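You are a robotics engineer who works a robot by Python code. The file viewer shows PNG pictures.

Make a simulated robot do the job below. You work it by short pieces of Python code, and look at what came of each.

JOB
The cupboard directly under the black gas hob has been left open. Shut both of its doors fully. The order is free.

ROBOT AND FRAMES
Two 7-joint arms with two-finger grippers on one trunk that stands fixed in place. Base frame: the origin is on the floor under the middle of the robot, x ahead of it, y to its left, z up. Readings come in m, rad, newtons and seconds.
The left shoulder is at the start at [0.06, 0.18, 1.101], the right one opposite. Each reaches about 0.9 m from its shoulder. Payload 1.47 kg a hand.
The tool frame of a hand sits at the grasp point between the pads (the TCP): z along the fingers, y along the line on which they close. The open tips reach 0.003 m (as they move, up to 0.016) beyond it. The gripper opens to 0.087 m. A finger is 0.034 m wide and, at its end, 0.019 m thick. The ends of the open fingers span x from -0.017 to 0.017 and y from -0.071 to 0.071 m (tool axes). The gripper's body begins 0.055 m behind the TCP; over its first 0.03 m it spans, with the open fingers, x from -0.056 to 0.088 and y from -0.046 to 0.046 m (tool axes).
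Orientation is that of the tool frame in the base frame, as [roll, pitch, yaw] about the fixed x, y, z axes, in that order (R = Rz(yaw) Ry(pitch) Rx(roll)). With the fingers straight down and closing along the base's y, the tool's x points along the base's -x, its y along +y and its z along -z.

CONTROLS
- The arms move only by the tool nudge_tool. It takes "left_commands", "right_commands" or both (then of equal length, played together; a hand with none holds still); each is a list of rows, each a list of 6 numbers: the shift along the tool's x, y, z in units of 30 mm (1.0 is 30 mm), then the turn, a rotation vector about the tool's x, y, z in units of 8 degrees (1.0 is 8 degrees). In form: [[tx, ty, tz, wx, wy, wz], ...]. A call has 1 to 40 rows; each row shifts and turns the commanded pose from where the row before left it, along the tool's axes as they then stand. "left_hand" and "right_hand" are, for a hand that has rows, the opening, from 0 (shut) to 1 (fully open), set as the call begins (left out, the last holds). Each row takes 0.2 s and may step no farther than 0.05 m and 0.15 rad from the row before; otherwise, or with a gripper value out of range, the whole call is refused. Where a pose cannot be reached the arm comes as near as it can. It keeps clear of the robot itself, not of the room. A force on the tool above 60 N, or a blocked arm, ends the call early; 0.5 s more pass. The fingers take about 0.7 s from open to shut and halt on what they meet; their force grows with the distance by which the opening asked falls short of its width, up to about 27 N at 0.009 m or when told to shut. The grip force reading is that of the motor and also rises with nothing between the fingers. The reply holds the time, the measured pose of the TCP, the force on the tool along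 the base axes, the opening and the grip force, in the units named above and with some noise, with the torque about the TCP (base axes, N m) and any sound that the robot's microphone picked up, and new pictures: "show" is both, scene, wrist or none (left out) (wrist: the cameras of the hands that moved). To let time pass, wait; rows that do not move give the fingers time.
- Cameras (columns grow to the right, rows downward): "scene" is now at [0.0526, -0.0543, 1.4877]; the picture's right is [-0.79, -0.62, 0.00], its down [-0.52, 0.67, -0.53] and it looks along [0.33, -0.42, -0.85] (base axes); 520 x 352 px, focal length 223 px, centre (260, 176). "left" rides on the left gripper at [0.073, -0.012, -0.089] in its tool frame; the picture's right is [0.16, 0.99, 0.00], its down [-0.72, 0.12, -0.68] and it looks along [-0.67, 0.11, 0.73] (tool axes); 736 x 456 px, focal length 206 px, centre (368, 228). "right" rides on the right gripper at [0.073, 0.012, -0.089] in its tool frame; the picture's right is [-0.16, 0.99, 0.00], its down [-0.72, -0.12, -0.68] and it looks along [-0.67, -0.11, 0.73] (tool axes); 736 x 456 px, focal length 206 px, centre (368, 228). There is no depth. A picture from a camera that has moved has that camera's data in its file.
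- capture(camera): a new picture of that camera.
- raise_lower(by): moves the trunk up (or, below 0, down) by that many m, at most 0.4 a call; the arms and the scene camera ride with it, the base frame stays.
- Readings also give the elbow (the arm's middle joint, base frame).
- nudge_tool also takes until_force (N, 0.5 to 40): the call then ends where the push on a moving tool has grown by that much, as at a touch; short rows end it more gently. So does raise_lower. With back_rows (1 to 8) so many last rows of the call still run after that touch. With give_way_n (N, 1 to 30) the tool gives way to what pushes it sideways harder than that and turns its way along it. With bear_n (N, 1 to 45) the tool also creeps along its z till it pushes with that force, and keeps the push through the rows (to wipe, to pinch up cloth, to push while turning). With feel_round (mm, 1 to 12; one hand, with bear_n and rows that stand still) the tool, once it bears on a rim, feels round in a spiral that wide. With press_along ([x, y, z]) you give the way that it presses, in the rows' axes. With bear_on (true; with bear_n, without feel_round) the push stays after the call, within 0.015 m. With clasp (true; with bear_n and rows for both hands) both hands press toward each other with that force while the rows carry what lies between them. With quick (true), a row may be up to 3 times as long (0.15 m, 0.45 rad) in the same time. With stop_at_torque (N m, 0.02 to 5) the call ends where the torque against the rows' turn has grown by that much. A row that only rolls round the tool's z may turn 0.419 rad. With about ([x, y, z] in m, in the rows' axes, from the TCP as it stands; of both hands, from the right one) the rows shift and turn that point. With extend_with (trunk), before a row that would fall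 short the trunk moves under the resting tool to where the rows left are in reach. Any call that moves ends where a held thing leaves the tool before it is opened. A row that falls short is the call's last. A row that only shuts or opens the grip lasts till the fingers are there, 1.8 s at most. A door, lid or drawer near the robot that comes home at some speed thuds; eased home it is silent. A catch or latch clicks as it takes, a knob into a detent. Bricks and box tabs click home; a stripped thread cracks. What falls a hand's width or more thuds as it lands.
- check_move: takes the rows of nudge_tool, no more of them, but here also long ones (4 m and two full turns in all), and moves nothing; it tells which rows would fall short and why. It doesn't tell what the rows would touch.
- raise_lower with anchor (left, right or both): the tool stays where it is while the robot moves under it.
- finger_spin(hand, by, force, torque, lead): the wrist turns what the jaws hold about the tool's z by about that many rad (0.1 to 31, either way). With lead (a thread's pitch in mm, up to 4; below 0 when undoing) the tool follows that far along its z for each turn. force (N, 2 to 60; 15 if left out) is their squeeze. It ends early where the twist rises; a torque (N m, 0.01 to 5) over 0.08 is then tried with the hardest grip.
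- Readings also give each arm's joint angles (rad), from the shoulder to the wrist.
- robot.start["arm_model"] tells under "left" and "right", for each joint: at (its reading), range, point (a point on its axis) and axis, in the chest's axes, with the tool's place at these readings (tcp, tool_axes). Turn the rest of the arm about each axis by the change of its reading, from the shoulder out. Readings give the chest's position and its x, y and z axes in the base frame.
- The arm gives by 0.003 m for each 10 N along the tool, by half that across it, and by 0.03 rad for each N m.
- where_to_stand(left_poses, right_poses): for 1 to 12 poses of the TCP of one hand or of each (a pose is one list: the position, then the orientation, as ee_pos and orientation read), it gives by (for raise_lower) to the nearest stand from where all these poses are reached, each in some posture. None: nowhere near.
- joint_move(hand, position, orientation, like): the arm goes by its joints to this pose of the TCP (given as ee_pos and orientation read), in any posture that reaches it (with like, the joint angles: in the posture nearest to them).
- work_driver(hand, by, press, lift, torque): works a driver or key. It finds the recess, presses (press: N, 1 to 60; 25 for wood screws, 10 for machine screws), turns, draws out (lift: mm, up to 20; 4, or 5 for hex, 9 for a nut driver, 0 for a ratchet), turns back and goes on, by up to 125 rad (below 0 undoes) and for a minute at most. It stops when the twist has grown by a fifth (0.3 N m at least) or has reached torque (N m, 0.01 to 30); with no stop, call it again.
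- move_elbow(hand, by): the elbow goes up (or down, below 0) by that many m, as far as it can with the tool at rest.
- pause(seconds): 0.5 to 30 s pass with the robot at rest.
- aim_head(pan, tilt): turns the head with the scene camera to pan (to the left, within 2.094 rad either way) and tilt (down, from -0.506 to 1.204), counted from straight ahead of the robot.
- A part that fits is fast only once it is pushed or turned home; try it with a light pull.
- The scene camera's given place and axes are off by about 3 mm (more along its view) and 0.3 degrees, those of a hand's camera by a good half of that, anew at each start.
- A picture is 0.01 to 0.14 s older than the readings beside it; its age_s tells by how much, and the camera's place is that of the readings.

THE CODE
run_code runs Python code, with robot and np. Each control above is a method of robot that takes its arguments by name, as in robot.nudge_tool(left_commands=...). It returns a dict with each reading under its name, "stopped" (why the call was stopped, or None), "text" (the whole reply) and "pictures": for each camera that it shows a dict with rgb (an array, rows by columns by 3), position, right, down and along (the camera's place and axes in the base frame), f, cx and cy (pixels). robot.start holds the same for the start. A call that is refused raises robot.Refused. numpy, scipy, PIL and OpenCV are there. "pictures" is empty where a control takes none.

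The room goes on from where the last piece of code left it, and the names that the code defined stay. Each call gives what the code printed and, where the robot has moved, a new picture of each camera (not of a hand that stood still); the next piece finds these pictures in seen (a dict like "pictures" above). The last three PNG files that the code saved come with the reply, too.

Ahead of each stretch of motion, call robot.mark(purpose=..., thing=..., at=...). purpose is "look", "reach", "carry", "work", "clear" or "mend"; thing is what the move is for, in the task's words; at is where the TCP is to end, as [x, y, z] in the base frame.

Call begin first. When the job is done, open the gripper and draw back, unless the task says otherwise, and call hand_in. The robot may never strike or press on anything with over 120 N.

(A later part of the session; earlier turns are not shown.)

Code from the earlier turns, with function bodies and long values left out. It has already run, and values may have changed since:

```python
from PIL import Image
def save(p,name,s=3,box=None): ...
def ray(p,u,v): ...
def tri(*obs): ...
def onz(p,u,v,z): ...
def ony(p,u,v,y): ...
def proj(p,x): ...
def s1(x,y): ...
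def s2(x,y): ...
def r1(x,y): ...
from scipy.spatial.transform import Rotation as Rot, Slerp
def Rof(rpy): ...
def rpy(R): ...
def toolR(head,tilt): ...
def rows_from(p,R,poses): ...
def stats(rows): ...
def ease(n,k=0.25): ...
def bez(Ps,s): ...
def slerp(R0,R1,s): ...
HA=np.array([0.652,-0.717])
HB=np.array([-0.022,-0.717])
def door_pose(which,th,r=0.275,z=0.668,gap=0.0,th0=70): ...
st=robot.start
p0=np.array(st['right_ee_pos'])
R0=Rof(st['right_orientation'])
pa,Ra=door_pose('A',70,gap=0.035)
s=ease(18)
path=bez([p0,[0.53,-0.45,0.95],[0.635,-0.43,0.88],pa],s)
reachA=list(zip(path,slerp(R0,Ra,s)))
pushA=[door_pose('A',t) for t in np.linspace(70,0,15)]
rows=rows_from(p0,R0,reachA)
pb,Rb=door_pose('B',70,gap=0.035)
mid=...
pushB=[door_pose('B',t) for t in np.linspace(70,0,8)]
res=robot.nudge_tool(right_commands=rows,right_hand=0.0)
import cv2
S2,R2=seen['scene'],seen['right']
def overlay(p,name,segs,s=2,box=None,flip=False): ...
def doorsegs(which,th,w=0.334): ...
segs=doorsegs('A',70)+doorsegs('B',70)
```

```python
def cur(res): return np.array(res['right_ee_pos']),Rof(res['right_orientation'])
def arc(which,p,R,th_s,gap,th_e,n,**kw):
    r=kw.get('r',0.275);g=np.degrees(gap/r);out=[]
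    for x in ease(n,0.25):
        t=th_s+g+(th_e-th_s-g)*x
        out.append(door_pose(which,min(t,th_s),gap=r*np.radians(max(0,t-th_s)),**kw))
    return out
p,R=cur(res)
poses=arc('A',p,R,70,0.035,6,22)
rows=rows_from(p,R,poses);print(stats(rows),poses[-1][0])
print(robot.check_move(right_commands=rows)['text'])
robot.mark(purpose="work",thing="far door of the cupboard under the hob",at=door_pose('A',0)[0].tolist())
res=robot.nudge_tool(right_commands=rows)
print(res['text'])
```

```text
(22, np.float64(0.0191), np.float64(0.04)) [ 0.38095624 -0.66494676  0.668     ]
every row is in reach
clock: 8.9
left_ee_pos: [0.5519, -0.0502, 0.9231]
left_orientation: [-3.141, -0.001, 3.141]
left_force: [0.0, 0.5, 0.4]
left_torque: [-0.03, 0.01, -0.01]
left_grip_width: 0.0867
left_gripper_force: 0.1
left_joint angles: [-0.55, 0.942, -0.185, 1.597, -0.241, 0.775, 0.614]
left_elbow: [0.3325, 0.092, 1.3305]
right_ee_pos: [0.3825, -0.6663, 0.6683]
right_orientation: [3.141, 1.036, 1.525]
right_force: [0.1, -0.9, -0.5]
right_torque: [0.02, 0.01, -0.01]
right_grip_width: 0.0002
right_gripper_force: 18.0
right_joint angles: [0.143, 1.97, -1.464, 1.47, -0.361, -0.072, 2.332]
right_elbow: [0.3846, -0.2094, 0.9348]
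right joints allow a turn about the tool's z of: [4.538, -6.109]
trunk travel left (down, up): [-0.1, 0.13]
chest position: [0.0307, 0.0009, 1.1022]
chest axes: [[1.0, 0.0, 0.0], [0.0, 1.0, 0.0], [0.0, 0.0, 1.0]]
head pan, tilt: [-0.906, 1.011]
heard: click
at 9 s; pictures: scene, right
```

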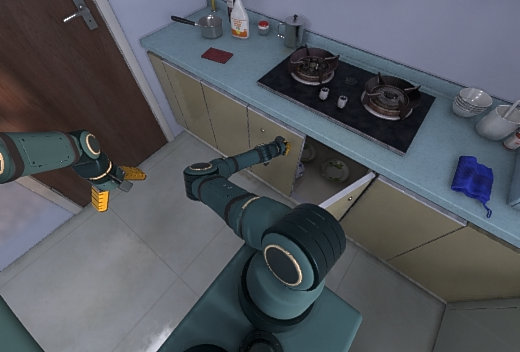

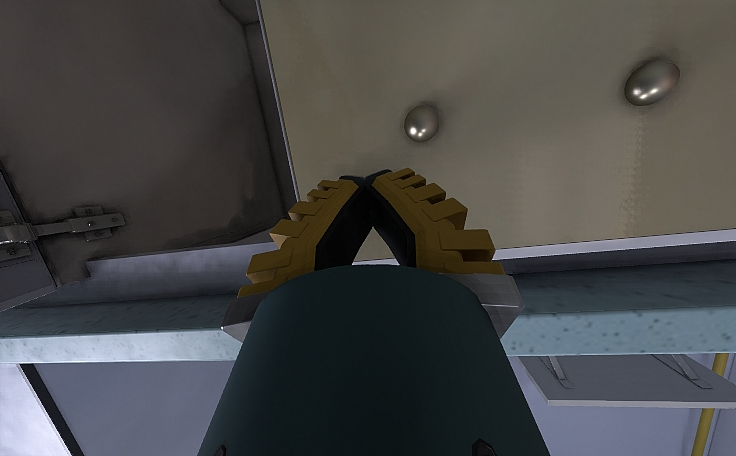

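```python
S3,R3=seen['scene'],seen['right']
segs=doorsegs('A',0)+doorsegs('B',69)+[([0.66,-0.716,0.722],[1.3,-0.716,0.722])]
overlay(R3,'r.png',segs,2)
overlay(S3,'s.png',segs,6,(190,80,420,280))
save(S3,'s1.png',9,(200,80,340,210))
```

```text
at 9 s; pictures: r.png, s.png, s1.png
```

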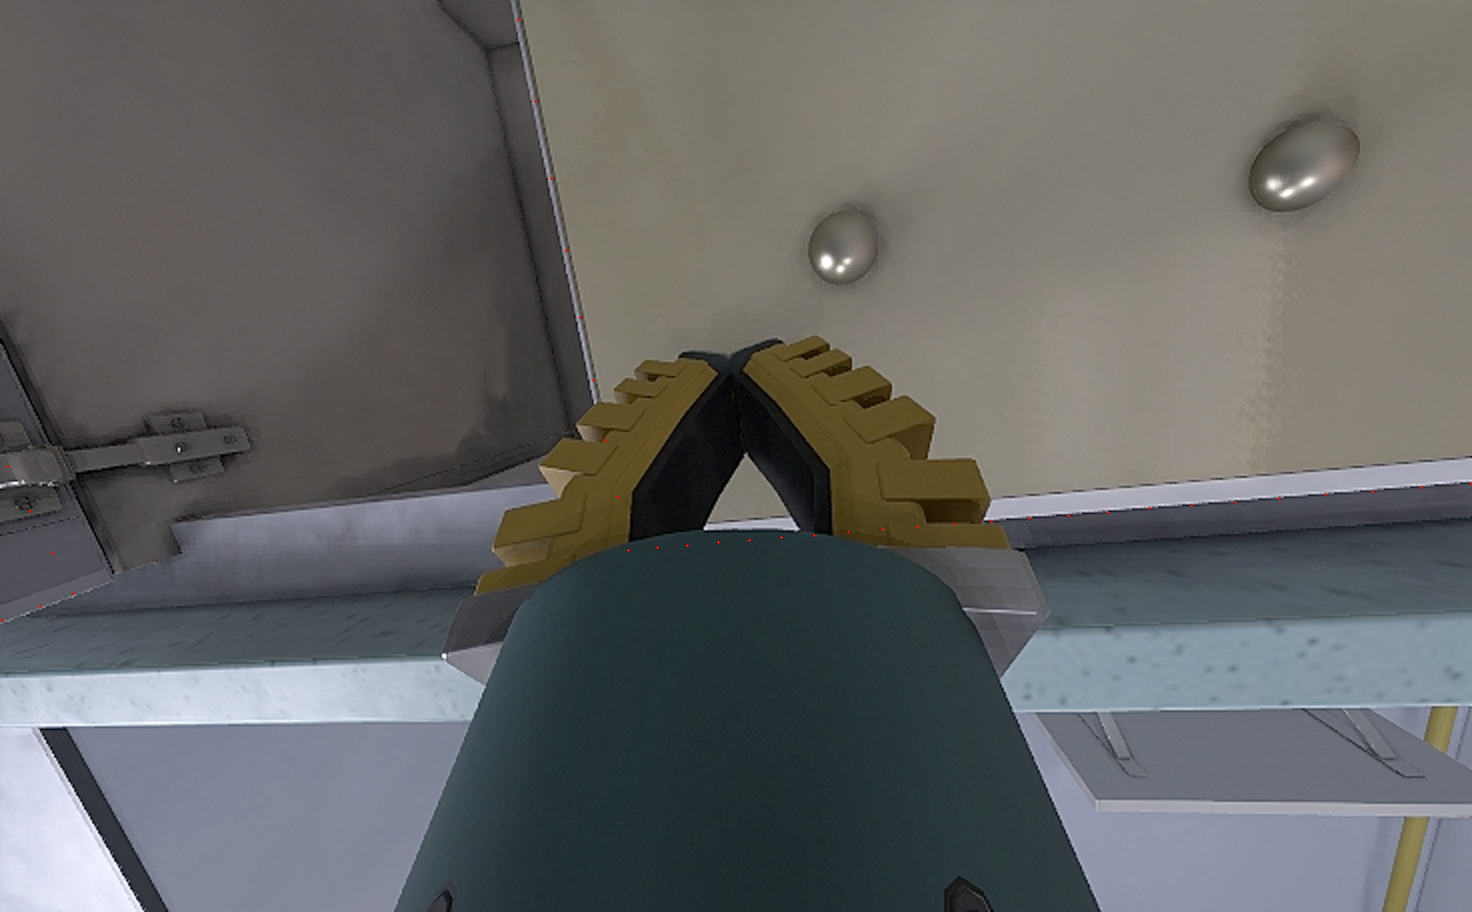

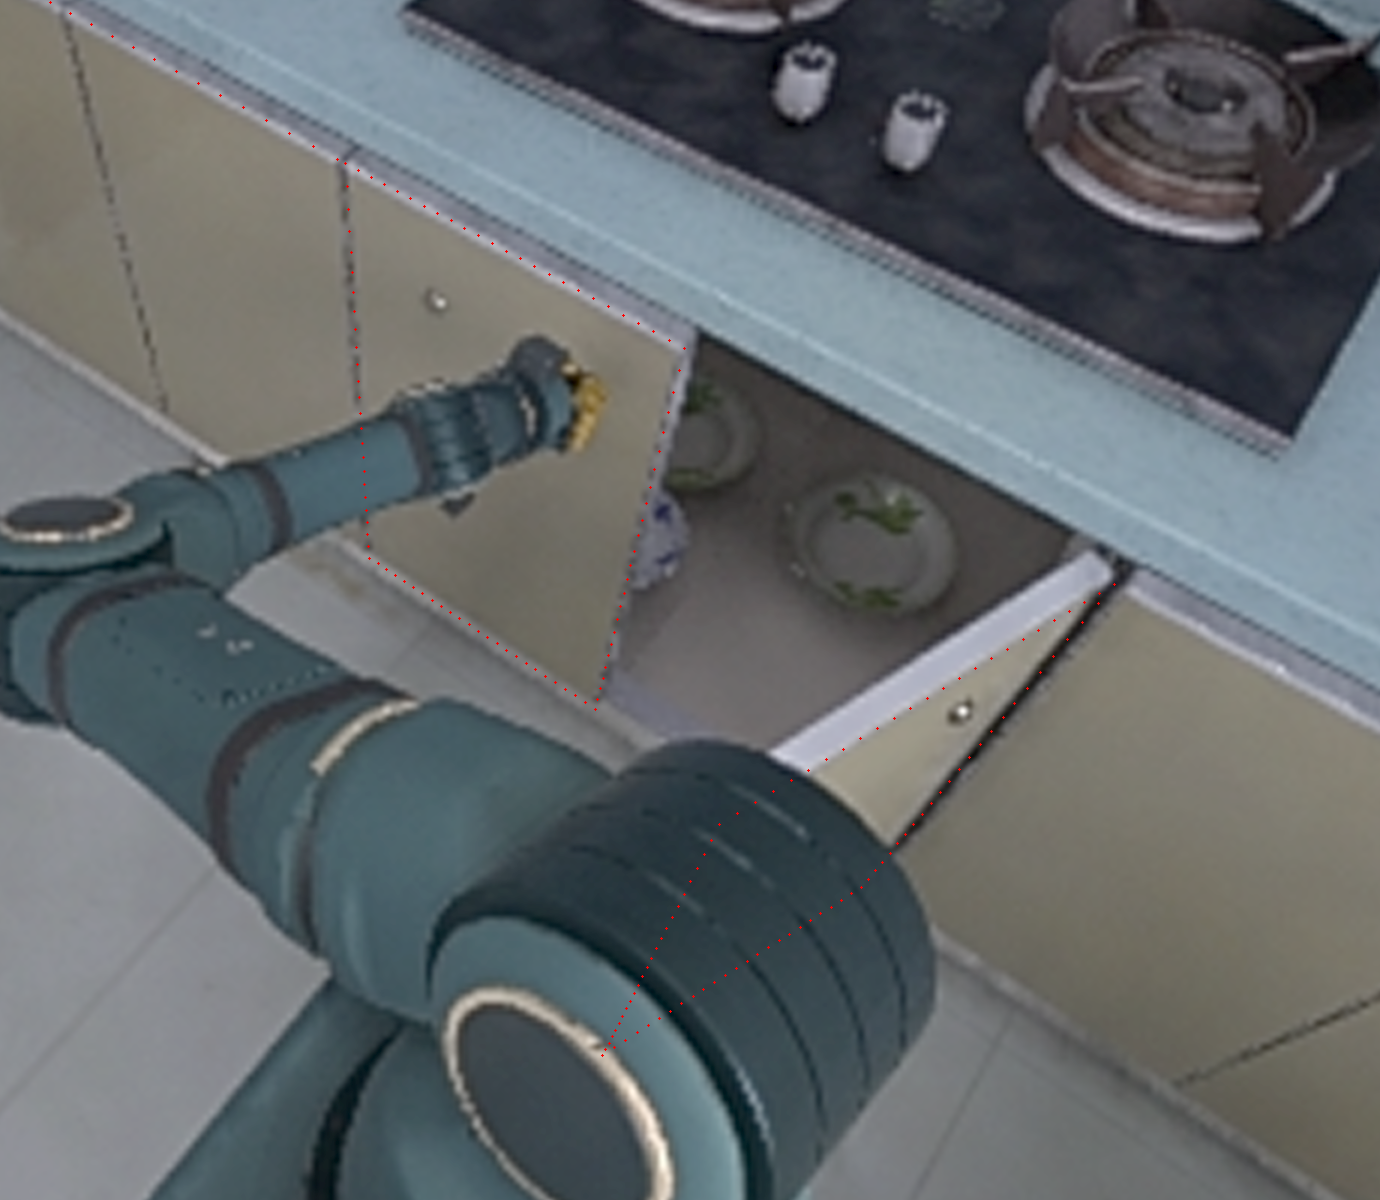

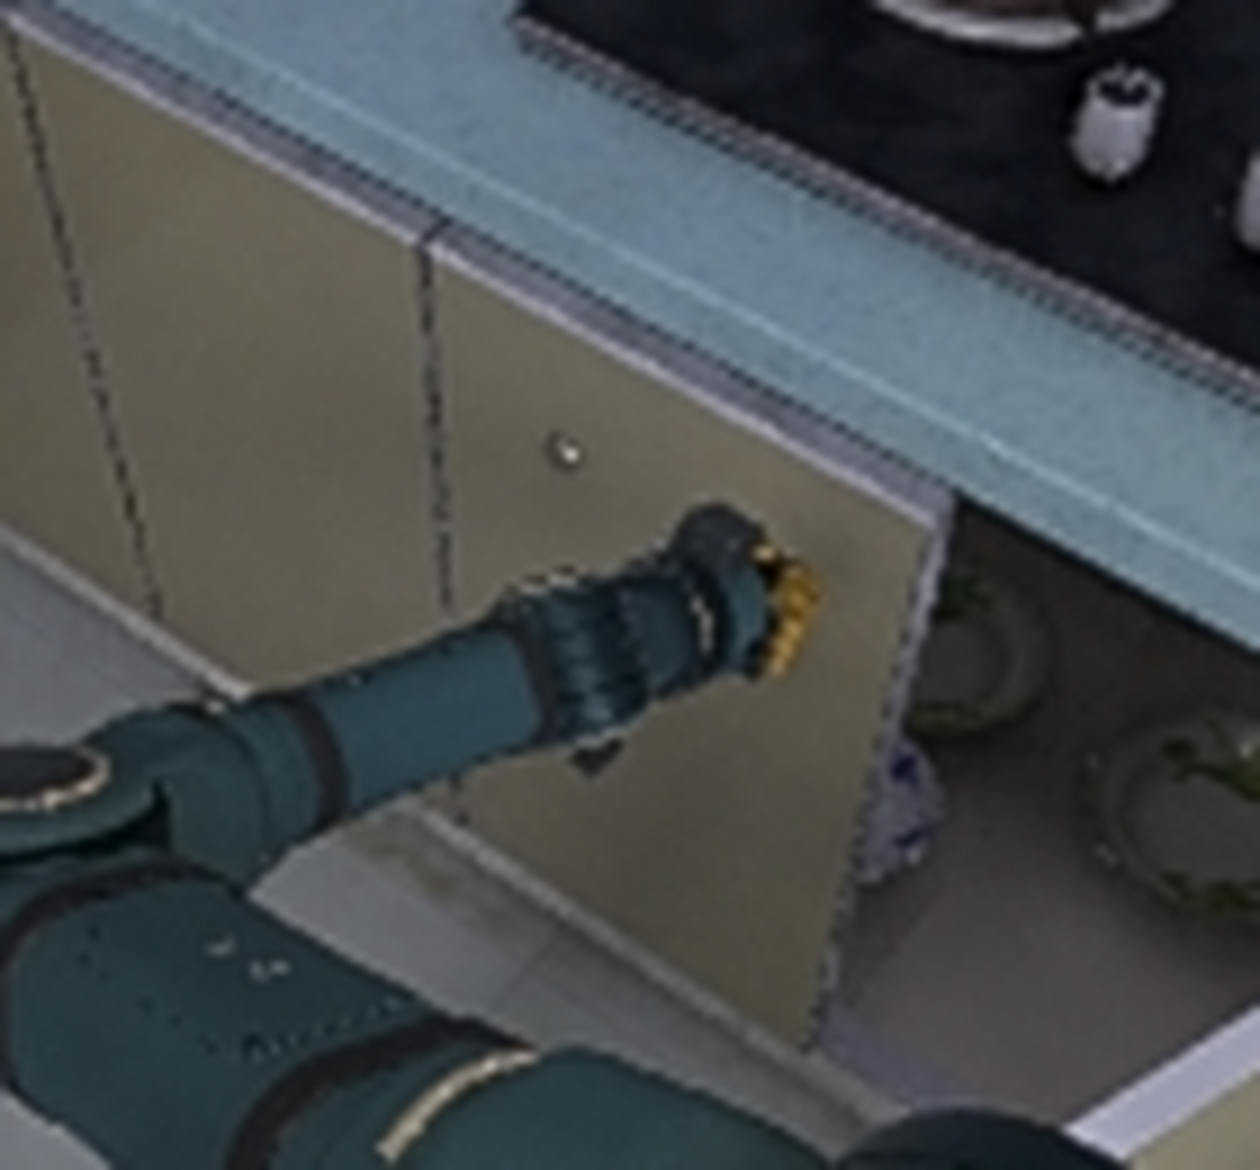

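```python
def poseB(th,gap=0.0,r=0.27,z=0.672,th0=69,t0=24,t1=60,h0=32):
    t=np.radians(th);u=np.array([np.cos(t),np.sin(t),0]);n=np.array([-np.sin(t),np.cos(t),0])
    k=np.clip(th/th0,0,1)
    R=toolR(-90+h0*k,t1-(t1-t0)*k)
    d=-n;h=0.016*(R[:,2]@d)+0.017*abs(R[:,0]@d)+0.019*abs(R[:,1]@d)
    return np.r_[HB,z]+r*u+(h+gap)*n,R
p,R=cur(res)
pb,Rb=poseB(69,0.03)
print(pb)
def planB(n=22):
    s=ease(n,0.22)
    path=bez([p,[0.33,-0.53,0.70],[0.20,-0.50,0.82],[0.03,-0.51,0.86],[-0.02,-0.48,0.80],pb],s)
    out=[]
    for q,x in zip(path,s):
        tilt=np.interp(x,[0,0.6,0.8,1],[59.4,18,16,24]);head=np.interp(x,[0,0.85,1],[-92.6,-60,-58])
        out.append((q,toolR(head,tilt)))
    return out
reachB=planB()
for q,Q in reachB:
    t=np.radians(69);n=np.array([-np.sin(t),np.cos(t)])
    w=q-0.192*Q[:,2]
    print(q.round(3),'off door',((q[:2]-HB)@n).round(3),'wrist dist',np.linalg.norm(w-[0.06,-0.18,1.1]).round(3))
rows=rows_from(p,R,reachB);print(stats(rows))
print(robot.check_move(right_commands=rows_from(p,R,reachB+[poseB(t) for t in np.linspace(69,0,16)]))['text'])
```

```text
[ 0.01964555 -0.44377708  0.672     ]
[ 0.379 -0.658  0.67 ] off door -0.354 wrist dist 0.56
[ 0.372 -0.644  0.675] off door -0.342 wrist dist 0.542
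[ 0.361 -0.625  0.683] off door -0.325 wrist dist 0.516
[ 0.346 -0.604  0.694] off door -0.303 wrist dist 0.485
[ 0.327 -0.585  0.707] off door -0.278 wrist dist 0.452
[ 0.306 -0.569  0.721] off door -0.253 wrist dist 0.421
[ 0.283 -0.555  0.736] off door -0.226 wrist dist 0.392
[ 0.259 -0.544  0.75 ] off door -0.2 wrist dist 0.365
[ 0.233 -0.534  0.764] off door -0.173 wrist dist 0.343
[ 0.207 -0.525  0.776] off door -0.145 wrist dist 0.324
[ 0.179 -0.518  0.787] off door -0.117 wrist dist 0.311
[ 0.151 -0.512  0.797] off door -0.088 wrist dist 0.302
[ 0.122 -0.506  0.803] off door -0.059 wrist dist 0.297
[ 0.093 -0.5    0.806] off door -0.029 wrist dist 0.289
[ 0.063 -0.494  0.804] off door 0.001 wrist dist 0.287
[ 0.036 -0.486  0.793] off door 0.029 wrist dist 0.289
[ 0.017 -0.476  0.771] off door 0.05 wrist dist 0.295
[ 0.01  -0.466  0.744] off door 0.06 wrist dist 0.302
[ 0.01  -0.457  0.718] off door 0.063 wrist dist 0.31
[ 0.013 -0.451  0.696] off door 0.062 wrist dist 0.319
[ 0.017 -0.446  0.68 ] off door 0.06 wrist dist 0.327
[ 0.02  -0.444  0.672] off door 0.059 wrist dist 0.331
(22, np.float64(0.0304), np.float64(0.072))
every row is in reach
at 9 s; pictures: scene
```

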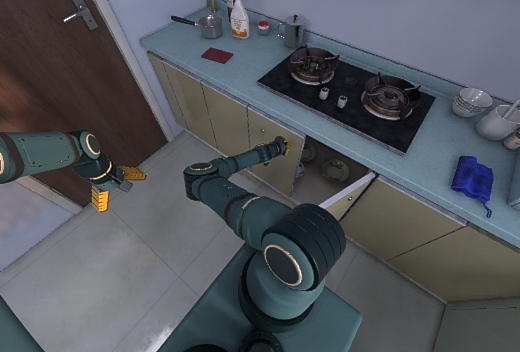

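```python
robot.mark(purpose="reach",thing="near door of the cupboard under the hob",at=pb.tolist())
res=robot.nudge_tool(right_commands=rows)
print(res['text'])
```

```text
clock: 13.8
left_ee_pos: [0.552, -0.0501, 0.9229]
left_orientation: [-3.141, -0.001, 3.141]
left_force: [0.6, 0.2, -0.5]
left_torque: [0.01, 0.0, 0.02]
left_grip_width: 0.0867
left_gripper_force: 0.0
left_joint angles: [-0.55, 0.941, -0.185, 1.595, -0.241, 0.777, 0.614]
left_elbow: [0.3325, 0.0957, 1.3294]
right_ee_pos: [0.0195, -0.4441, 0.6718]
right_orientation: [-3.141, 0.428, 2.133]
right_force: [-0.4, -0.3, 0.6]
right_torque: [-0.02, 0.01, -0.03]
right_grip_width: 0.0002
right_gripper_force: 18.6
right_joint angles: [0.747, 1.719, -1.04, 2.375, -0.4, -1.66, 0.829]
right_elbow: [0.2973, -0.4085, 0.9377]
right joints allow a turn about the tool's z of: [3.84, -4.189]
trunk travel left (down, up): [-0.1, 0.13]
chest position: [0.0295, 0.0007, 1.0998]
chest axes: [[1.0, 0.0, -0.0002], [0.0, 1.0, -0.0001], [0.0002, 0.0001, 1.0]]
head pan, tilt: [-0.906, 1.011]
at 14 s; pictures: scene, right
```

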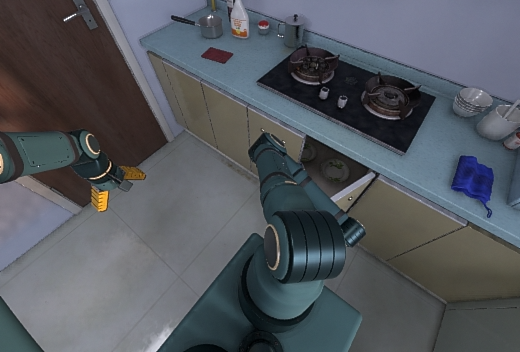

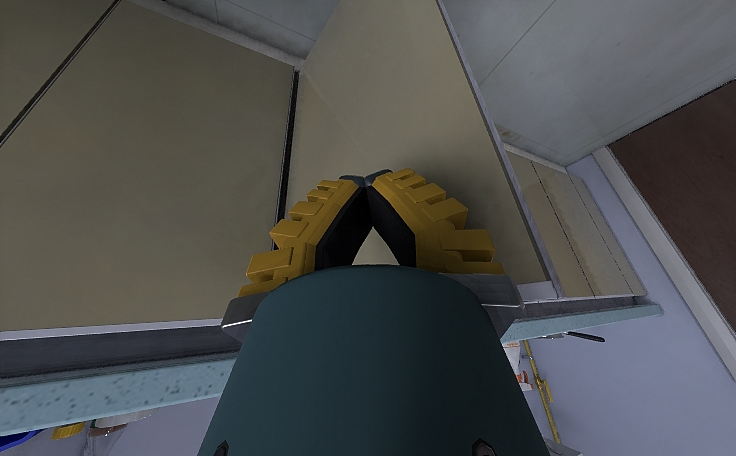

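```python
p,R=cur(res)
g=np.degrees(0.03/0.27);poses=[]
for x in ease(22,0.25):
    t=69+g+(6-69-g)*x
    poses.append(poseB(min(t,69),gap=0.27*np.radians(max(0,t-69))))
rows=rows_from(p,R,poses);print(stats(rows),poses[-1][0])
c=robot.check_move(right_commands=rows)['text'];print(c)
if 'every row is in reach' in c:
    robot.mark(purpose="work",thing="near door of the cupboard under the hob",at=poses[-1][0].tolist())
    res=robot.nudge_tool(right_commands=rows)
    print(res['text'])
```

```text
(22, np.float64(0.0182), np.float64(0.045)) [ 0.24404142 -0.6651865   0.672     ]
every row is in reach
clock: 18.5
left_ee_pos: [0.5518, -0.0503, 0.9231]
left_orientation: [-3.141, -0.001, 3.141]
left_force: [0.1, -0.5, 0.2]
left_torque: [0.0, 0.0, 0.04]
left_grip_width: 0.0867
left_gripper_force: 0.0
left_joint angles: [-0.552, 0.939, -0.185, 1.595, -0.241, 0.778, 0.614]
left_elbow: [0.334, 0.0924, 1.3285]
right_ee_pos: [0.2457, -0.6675, 0.6681]
right_orientation: [-3.135, 0.986, 1.627]
right_force: [0.1, 1.5, 0.4]
right_torque: [0.0, -0.04, 0.01]
right_grip_width: 0.0002
right_gripper_force: 18.3
right_joint angles: [0.438, 1.499, -0.951, 1.805, 0.433, -0.749, 0.883]
right_elbow: [0.3773, -0.353, 1.041]
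right joints allow a turn about the tool's z of: [4.538, -4.887]
trunk travel left (down, up): [-0.1, 0.13]
chest position: [0.03, 0.0, 1.1001]
chest axes: [[1.0, 0.0, 0.0], [0.0, 1.0, 0.0], [0.0, 0.0, 1.0]]
head pan, tilt: [-0.906, 1.011]
heard: click
at 19 s; pictures: scene, right
```

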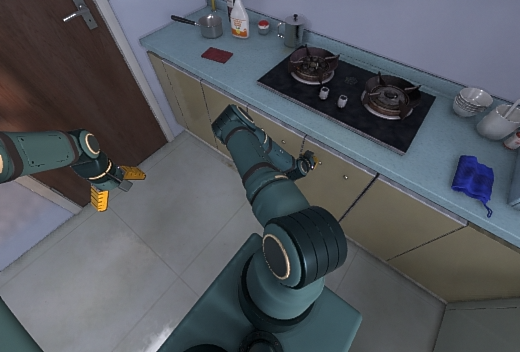

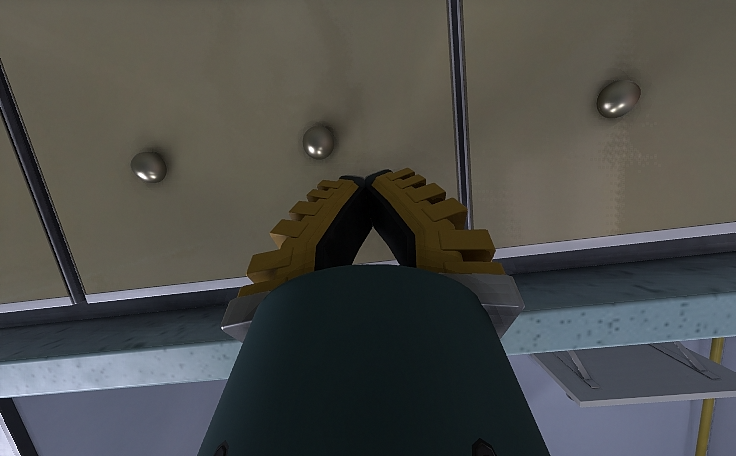

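```python
S4,R4=seen['scene'],seen['right']
segs=doorsegs('A',0)+doorsegs('B',0)
overlay(R4,'r.png',segs,2)
save(S4,'s1.png',6,(200,80,420,260))
# lower edge of the top trim in hand camera: fit lines
g=R4['rgb'].astype(float)
pts=[]
for u in list(range(5,65,10))+list(range(95,240,12))+list(range(362,388,8))+list(range(505,735,15)):
    v0=int(305-u*0.113)
    col=g[v0-14:v0+14,u-1:u+2,2].mean(1);d=np.diff(col);i=d.argmax();w=d[max(i-1,0):i+2].clip(0);v=v0-14+0.5+(np.arange(max(i-1,0),max(i-1,0)+len(w))*w).sum()/w.sum()
    pts.append((u,v))
pts=np.array(pts);c=np.polyfit(pts[:,0],pts[:,1],1)
print([(int(u),round(v-np.polyval(c,u),2)) for u,v in pts])
print([ony(R4,u,v,-0.717)[[0,2]].tolist() for u,v in pts[::3]])
print(proj(R4,[0.31,-0.717,0.71]),proj(R4,[0.31,-0.712,0.71]))
```

```text
[(5, np.float64(-1.09)), (15, np.float64(-0.95)), (25, np.float64(-0.97)), (35, np.float64(6.33)), (45, np.float64(6.46)), (55, np.float64(-1.22)), (95, np.float64(-0.82)), (107, np.float64(-0.69)), (119, np.float64(-0.99)), (131, np.float64(-0.71)), (143, np.float64(-0.81)), (155, np.float64(-0.92)), (167, np.float64(-0.61)), (179, np.float64(-0.7)), (191, np.float64(-0.87)), (203, np.float64(-0.5)), (215, np.float64(-0.73)), (227, np.float64(-0.76)), (239, np.float64(-0.39)), (362, np.float64(-0.36)), (370, np.float64(-0.45)), (378, np.float64(-0.34)), (386, np.float64(-0.48)), (505, np.float64(-0.05)), (520, np.float64(-0.21)), (535, np.float64(0.17)), (550, np.float64(0.09)), (565, np.float64(-0.13)), (580, np.float64(0.2)), (595, np.float64(0.22)), (610, np.float64(-0.05)), (625, np.float64(0.19)), (640, np.float64(0.36)), (655, np.float64(0.07)), (670, np.float64(0.21)), (685, np.float64(0.49)), (700, np.float64(0.2)), (715, np.float64(0.18)), (730, np.float64(0.62))]
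[[-0.1079, 0.7139], [-0.0797, 0.7211], [-0.0157, 0.714], [0.0198, 0.714], [0.0545, 0.7141], [0.0886, 0.7141], [0.1219, 0.7141], [0.2442, 0.7139], [0.3597, 0.7137], [0.3945, 0.7137], [0.4285, 0.7137], [0.4617, 0.7137], [0.4941, 0.7138]]
(np.float64(457.2016905632363), np.float64(248.22318110410208)) (np.float64(459.65464181479143), np.float64(249.86028674893043))
at 19 s; pictures: r.png, s1.png
```

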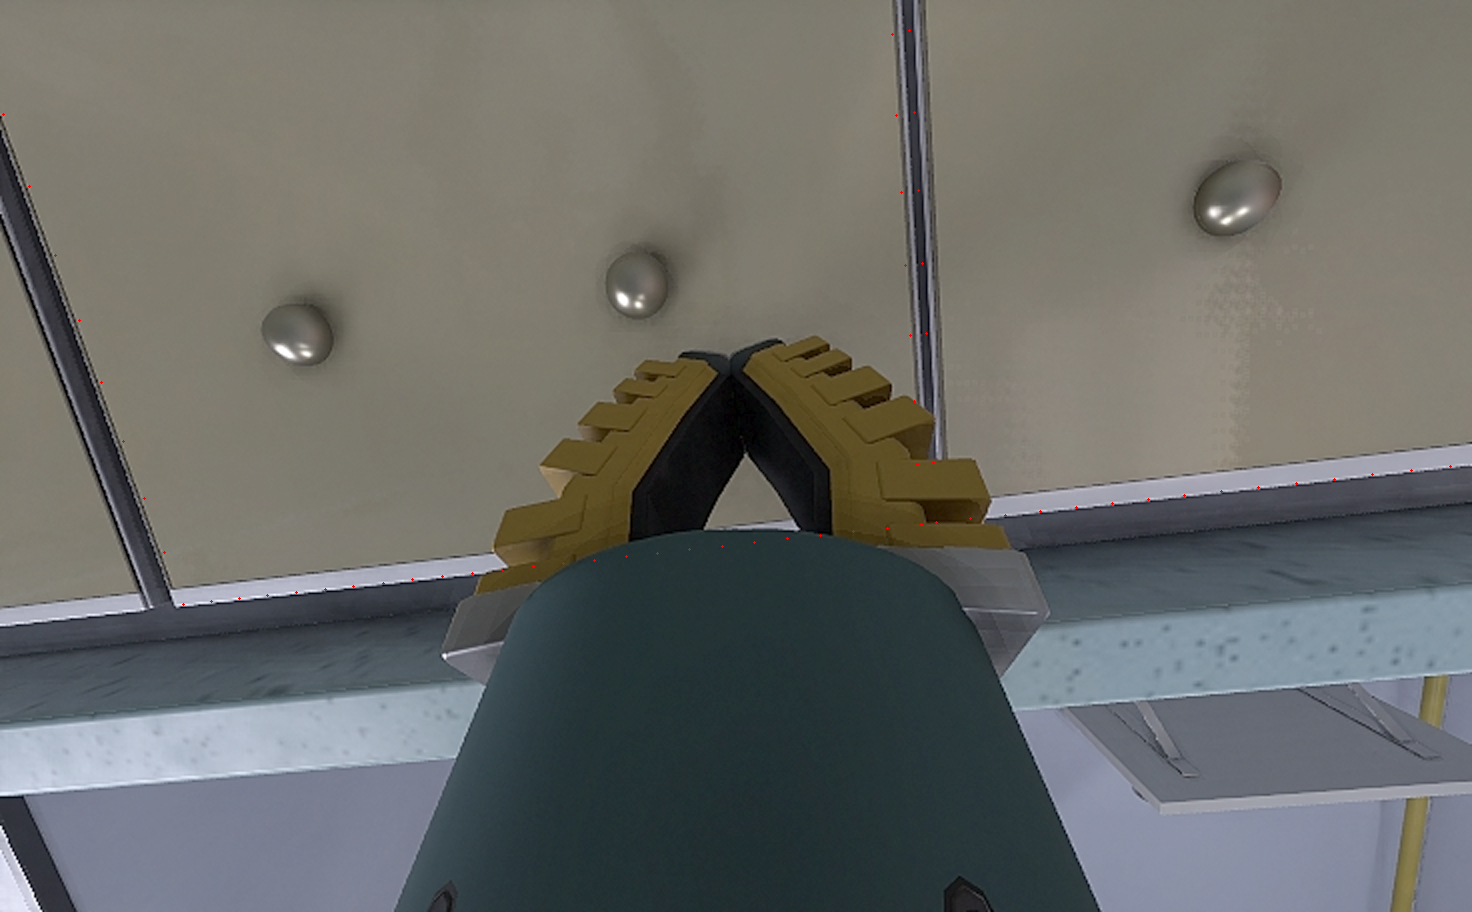

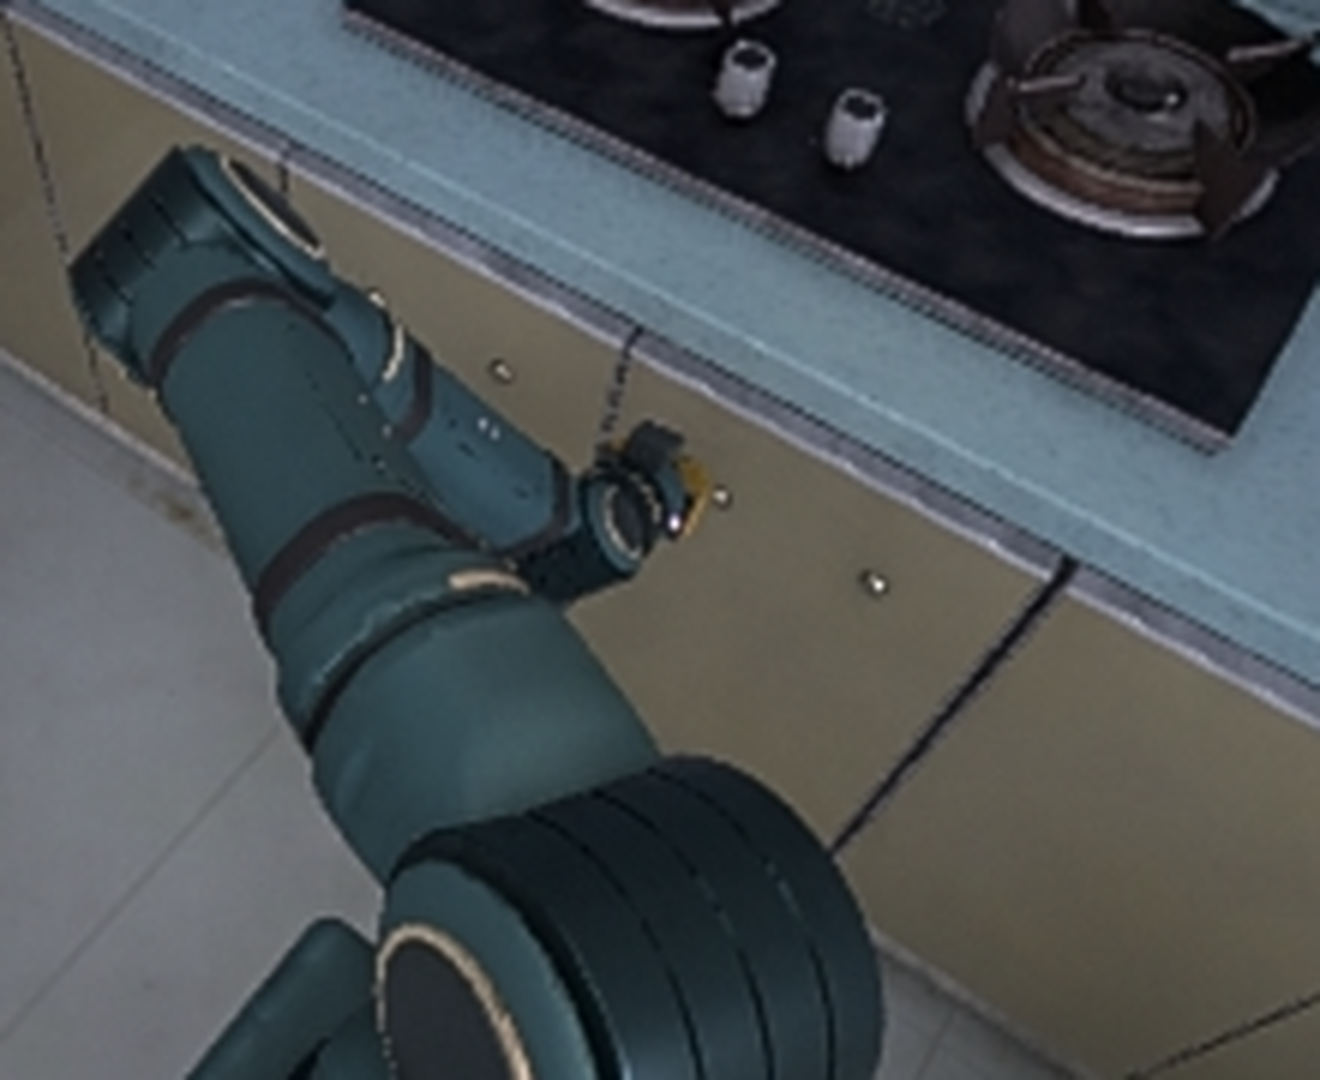

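```python
p,R=cur(res)
pe=np.array([0.29,-0.51,0.76]);s=ease(8,0.3)
poses=list(zip(bez([p,[0.255,-0.59,0.70],pe],s),slerp(R,toolR(-87,42),s)))
rows=rows_from(p,R,poses);print(stats(rows))
c=robot.check_move(right_commands=rows)['text'];print(c)
if 'every row is in reach' in c:
    robot.mark(purpose="clear",thing="doors of the cupboard under the hob",at=pe.tolist())
    res=robot.nudge_tool(right_commands=rows,right_hand=1.0)
    print(res['text'])
```

```text
(8, np.float64(0.0287), np.float64(0.039))
every row is in reach
clock: 20.7
left_ee_pos: [0.5518, -0.0502, 0.9231]
left_orientation: [-3.141, -0.001, 3.141]
left_force: [0.3, -0.1, 0.0]
left_torque: [0.0, 0.0, 0.0]
left_grip_width: 0.0867
left_gripper_force: 0.1
left_joint angles: [-0.552, 0.939, -0.185, 1.595, -0.241, 0.778, 0.614]
left_elbow: [0.334, 0.0924, 1.3285]
right_ee_pos: [0.2882, -0.5087, 0.7603]
right_orientation: [3.137, 0.743, 1.622]
right_force: [-0.3, 0.2, 0.3]
right_torque: [-0.05, 0.02, -0.02]
right_grip_width: 0.0866
right_gripper_force: 0.0
right_joint angles: [0.049, 1.169, -0.887, 2.295, 0.347, -0.646, 0.897]
right_elbow: [0.4048, -0.2658, 1.1983]
right joints allow a turn about the tool's z of: [4.712, -1.92]
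trunk travel left (down, up): [-0.1, 0.13]
chest position: [0.03, -0.0001, 1.1]
chest axes: [[1.0, 0.0, 0.0], [0.0, 1.0, 0.0001], [0.0, -0.0001, 1.0]]
head pan, tilt: [-0.906, 1.011]
at 21 s; pictures: scene, right
```

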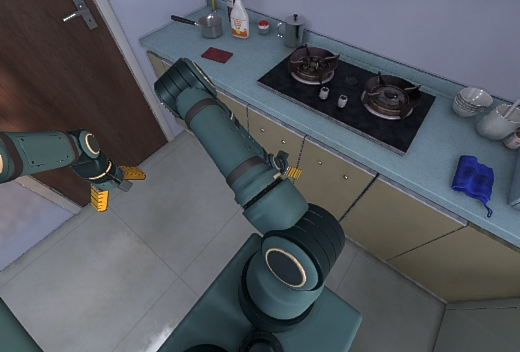

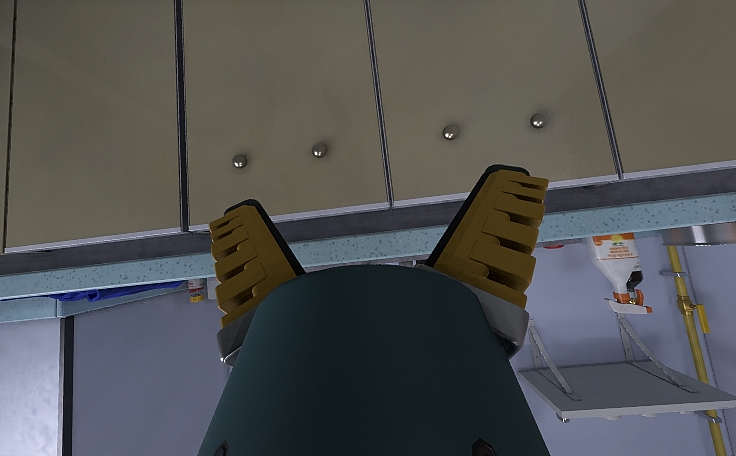

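Request:
hand_in()

```text
Handed in.
```

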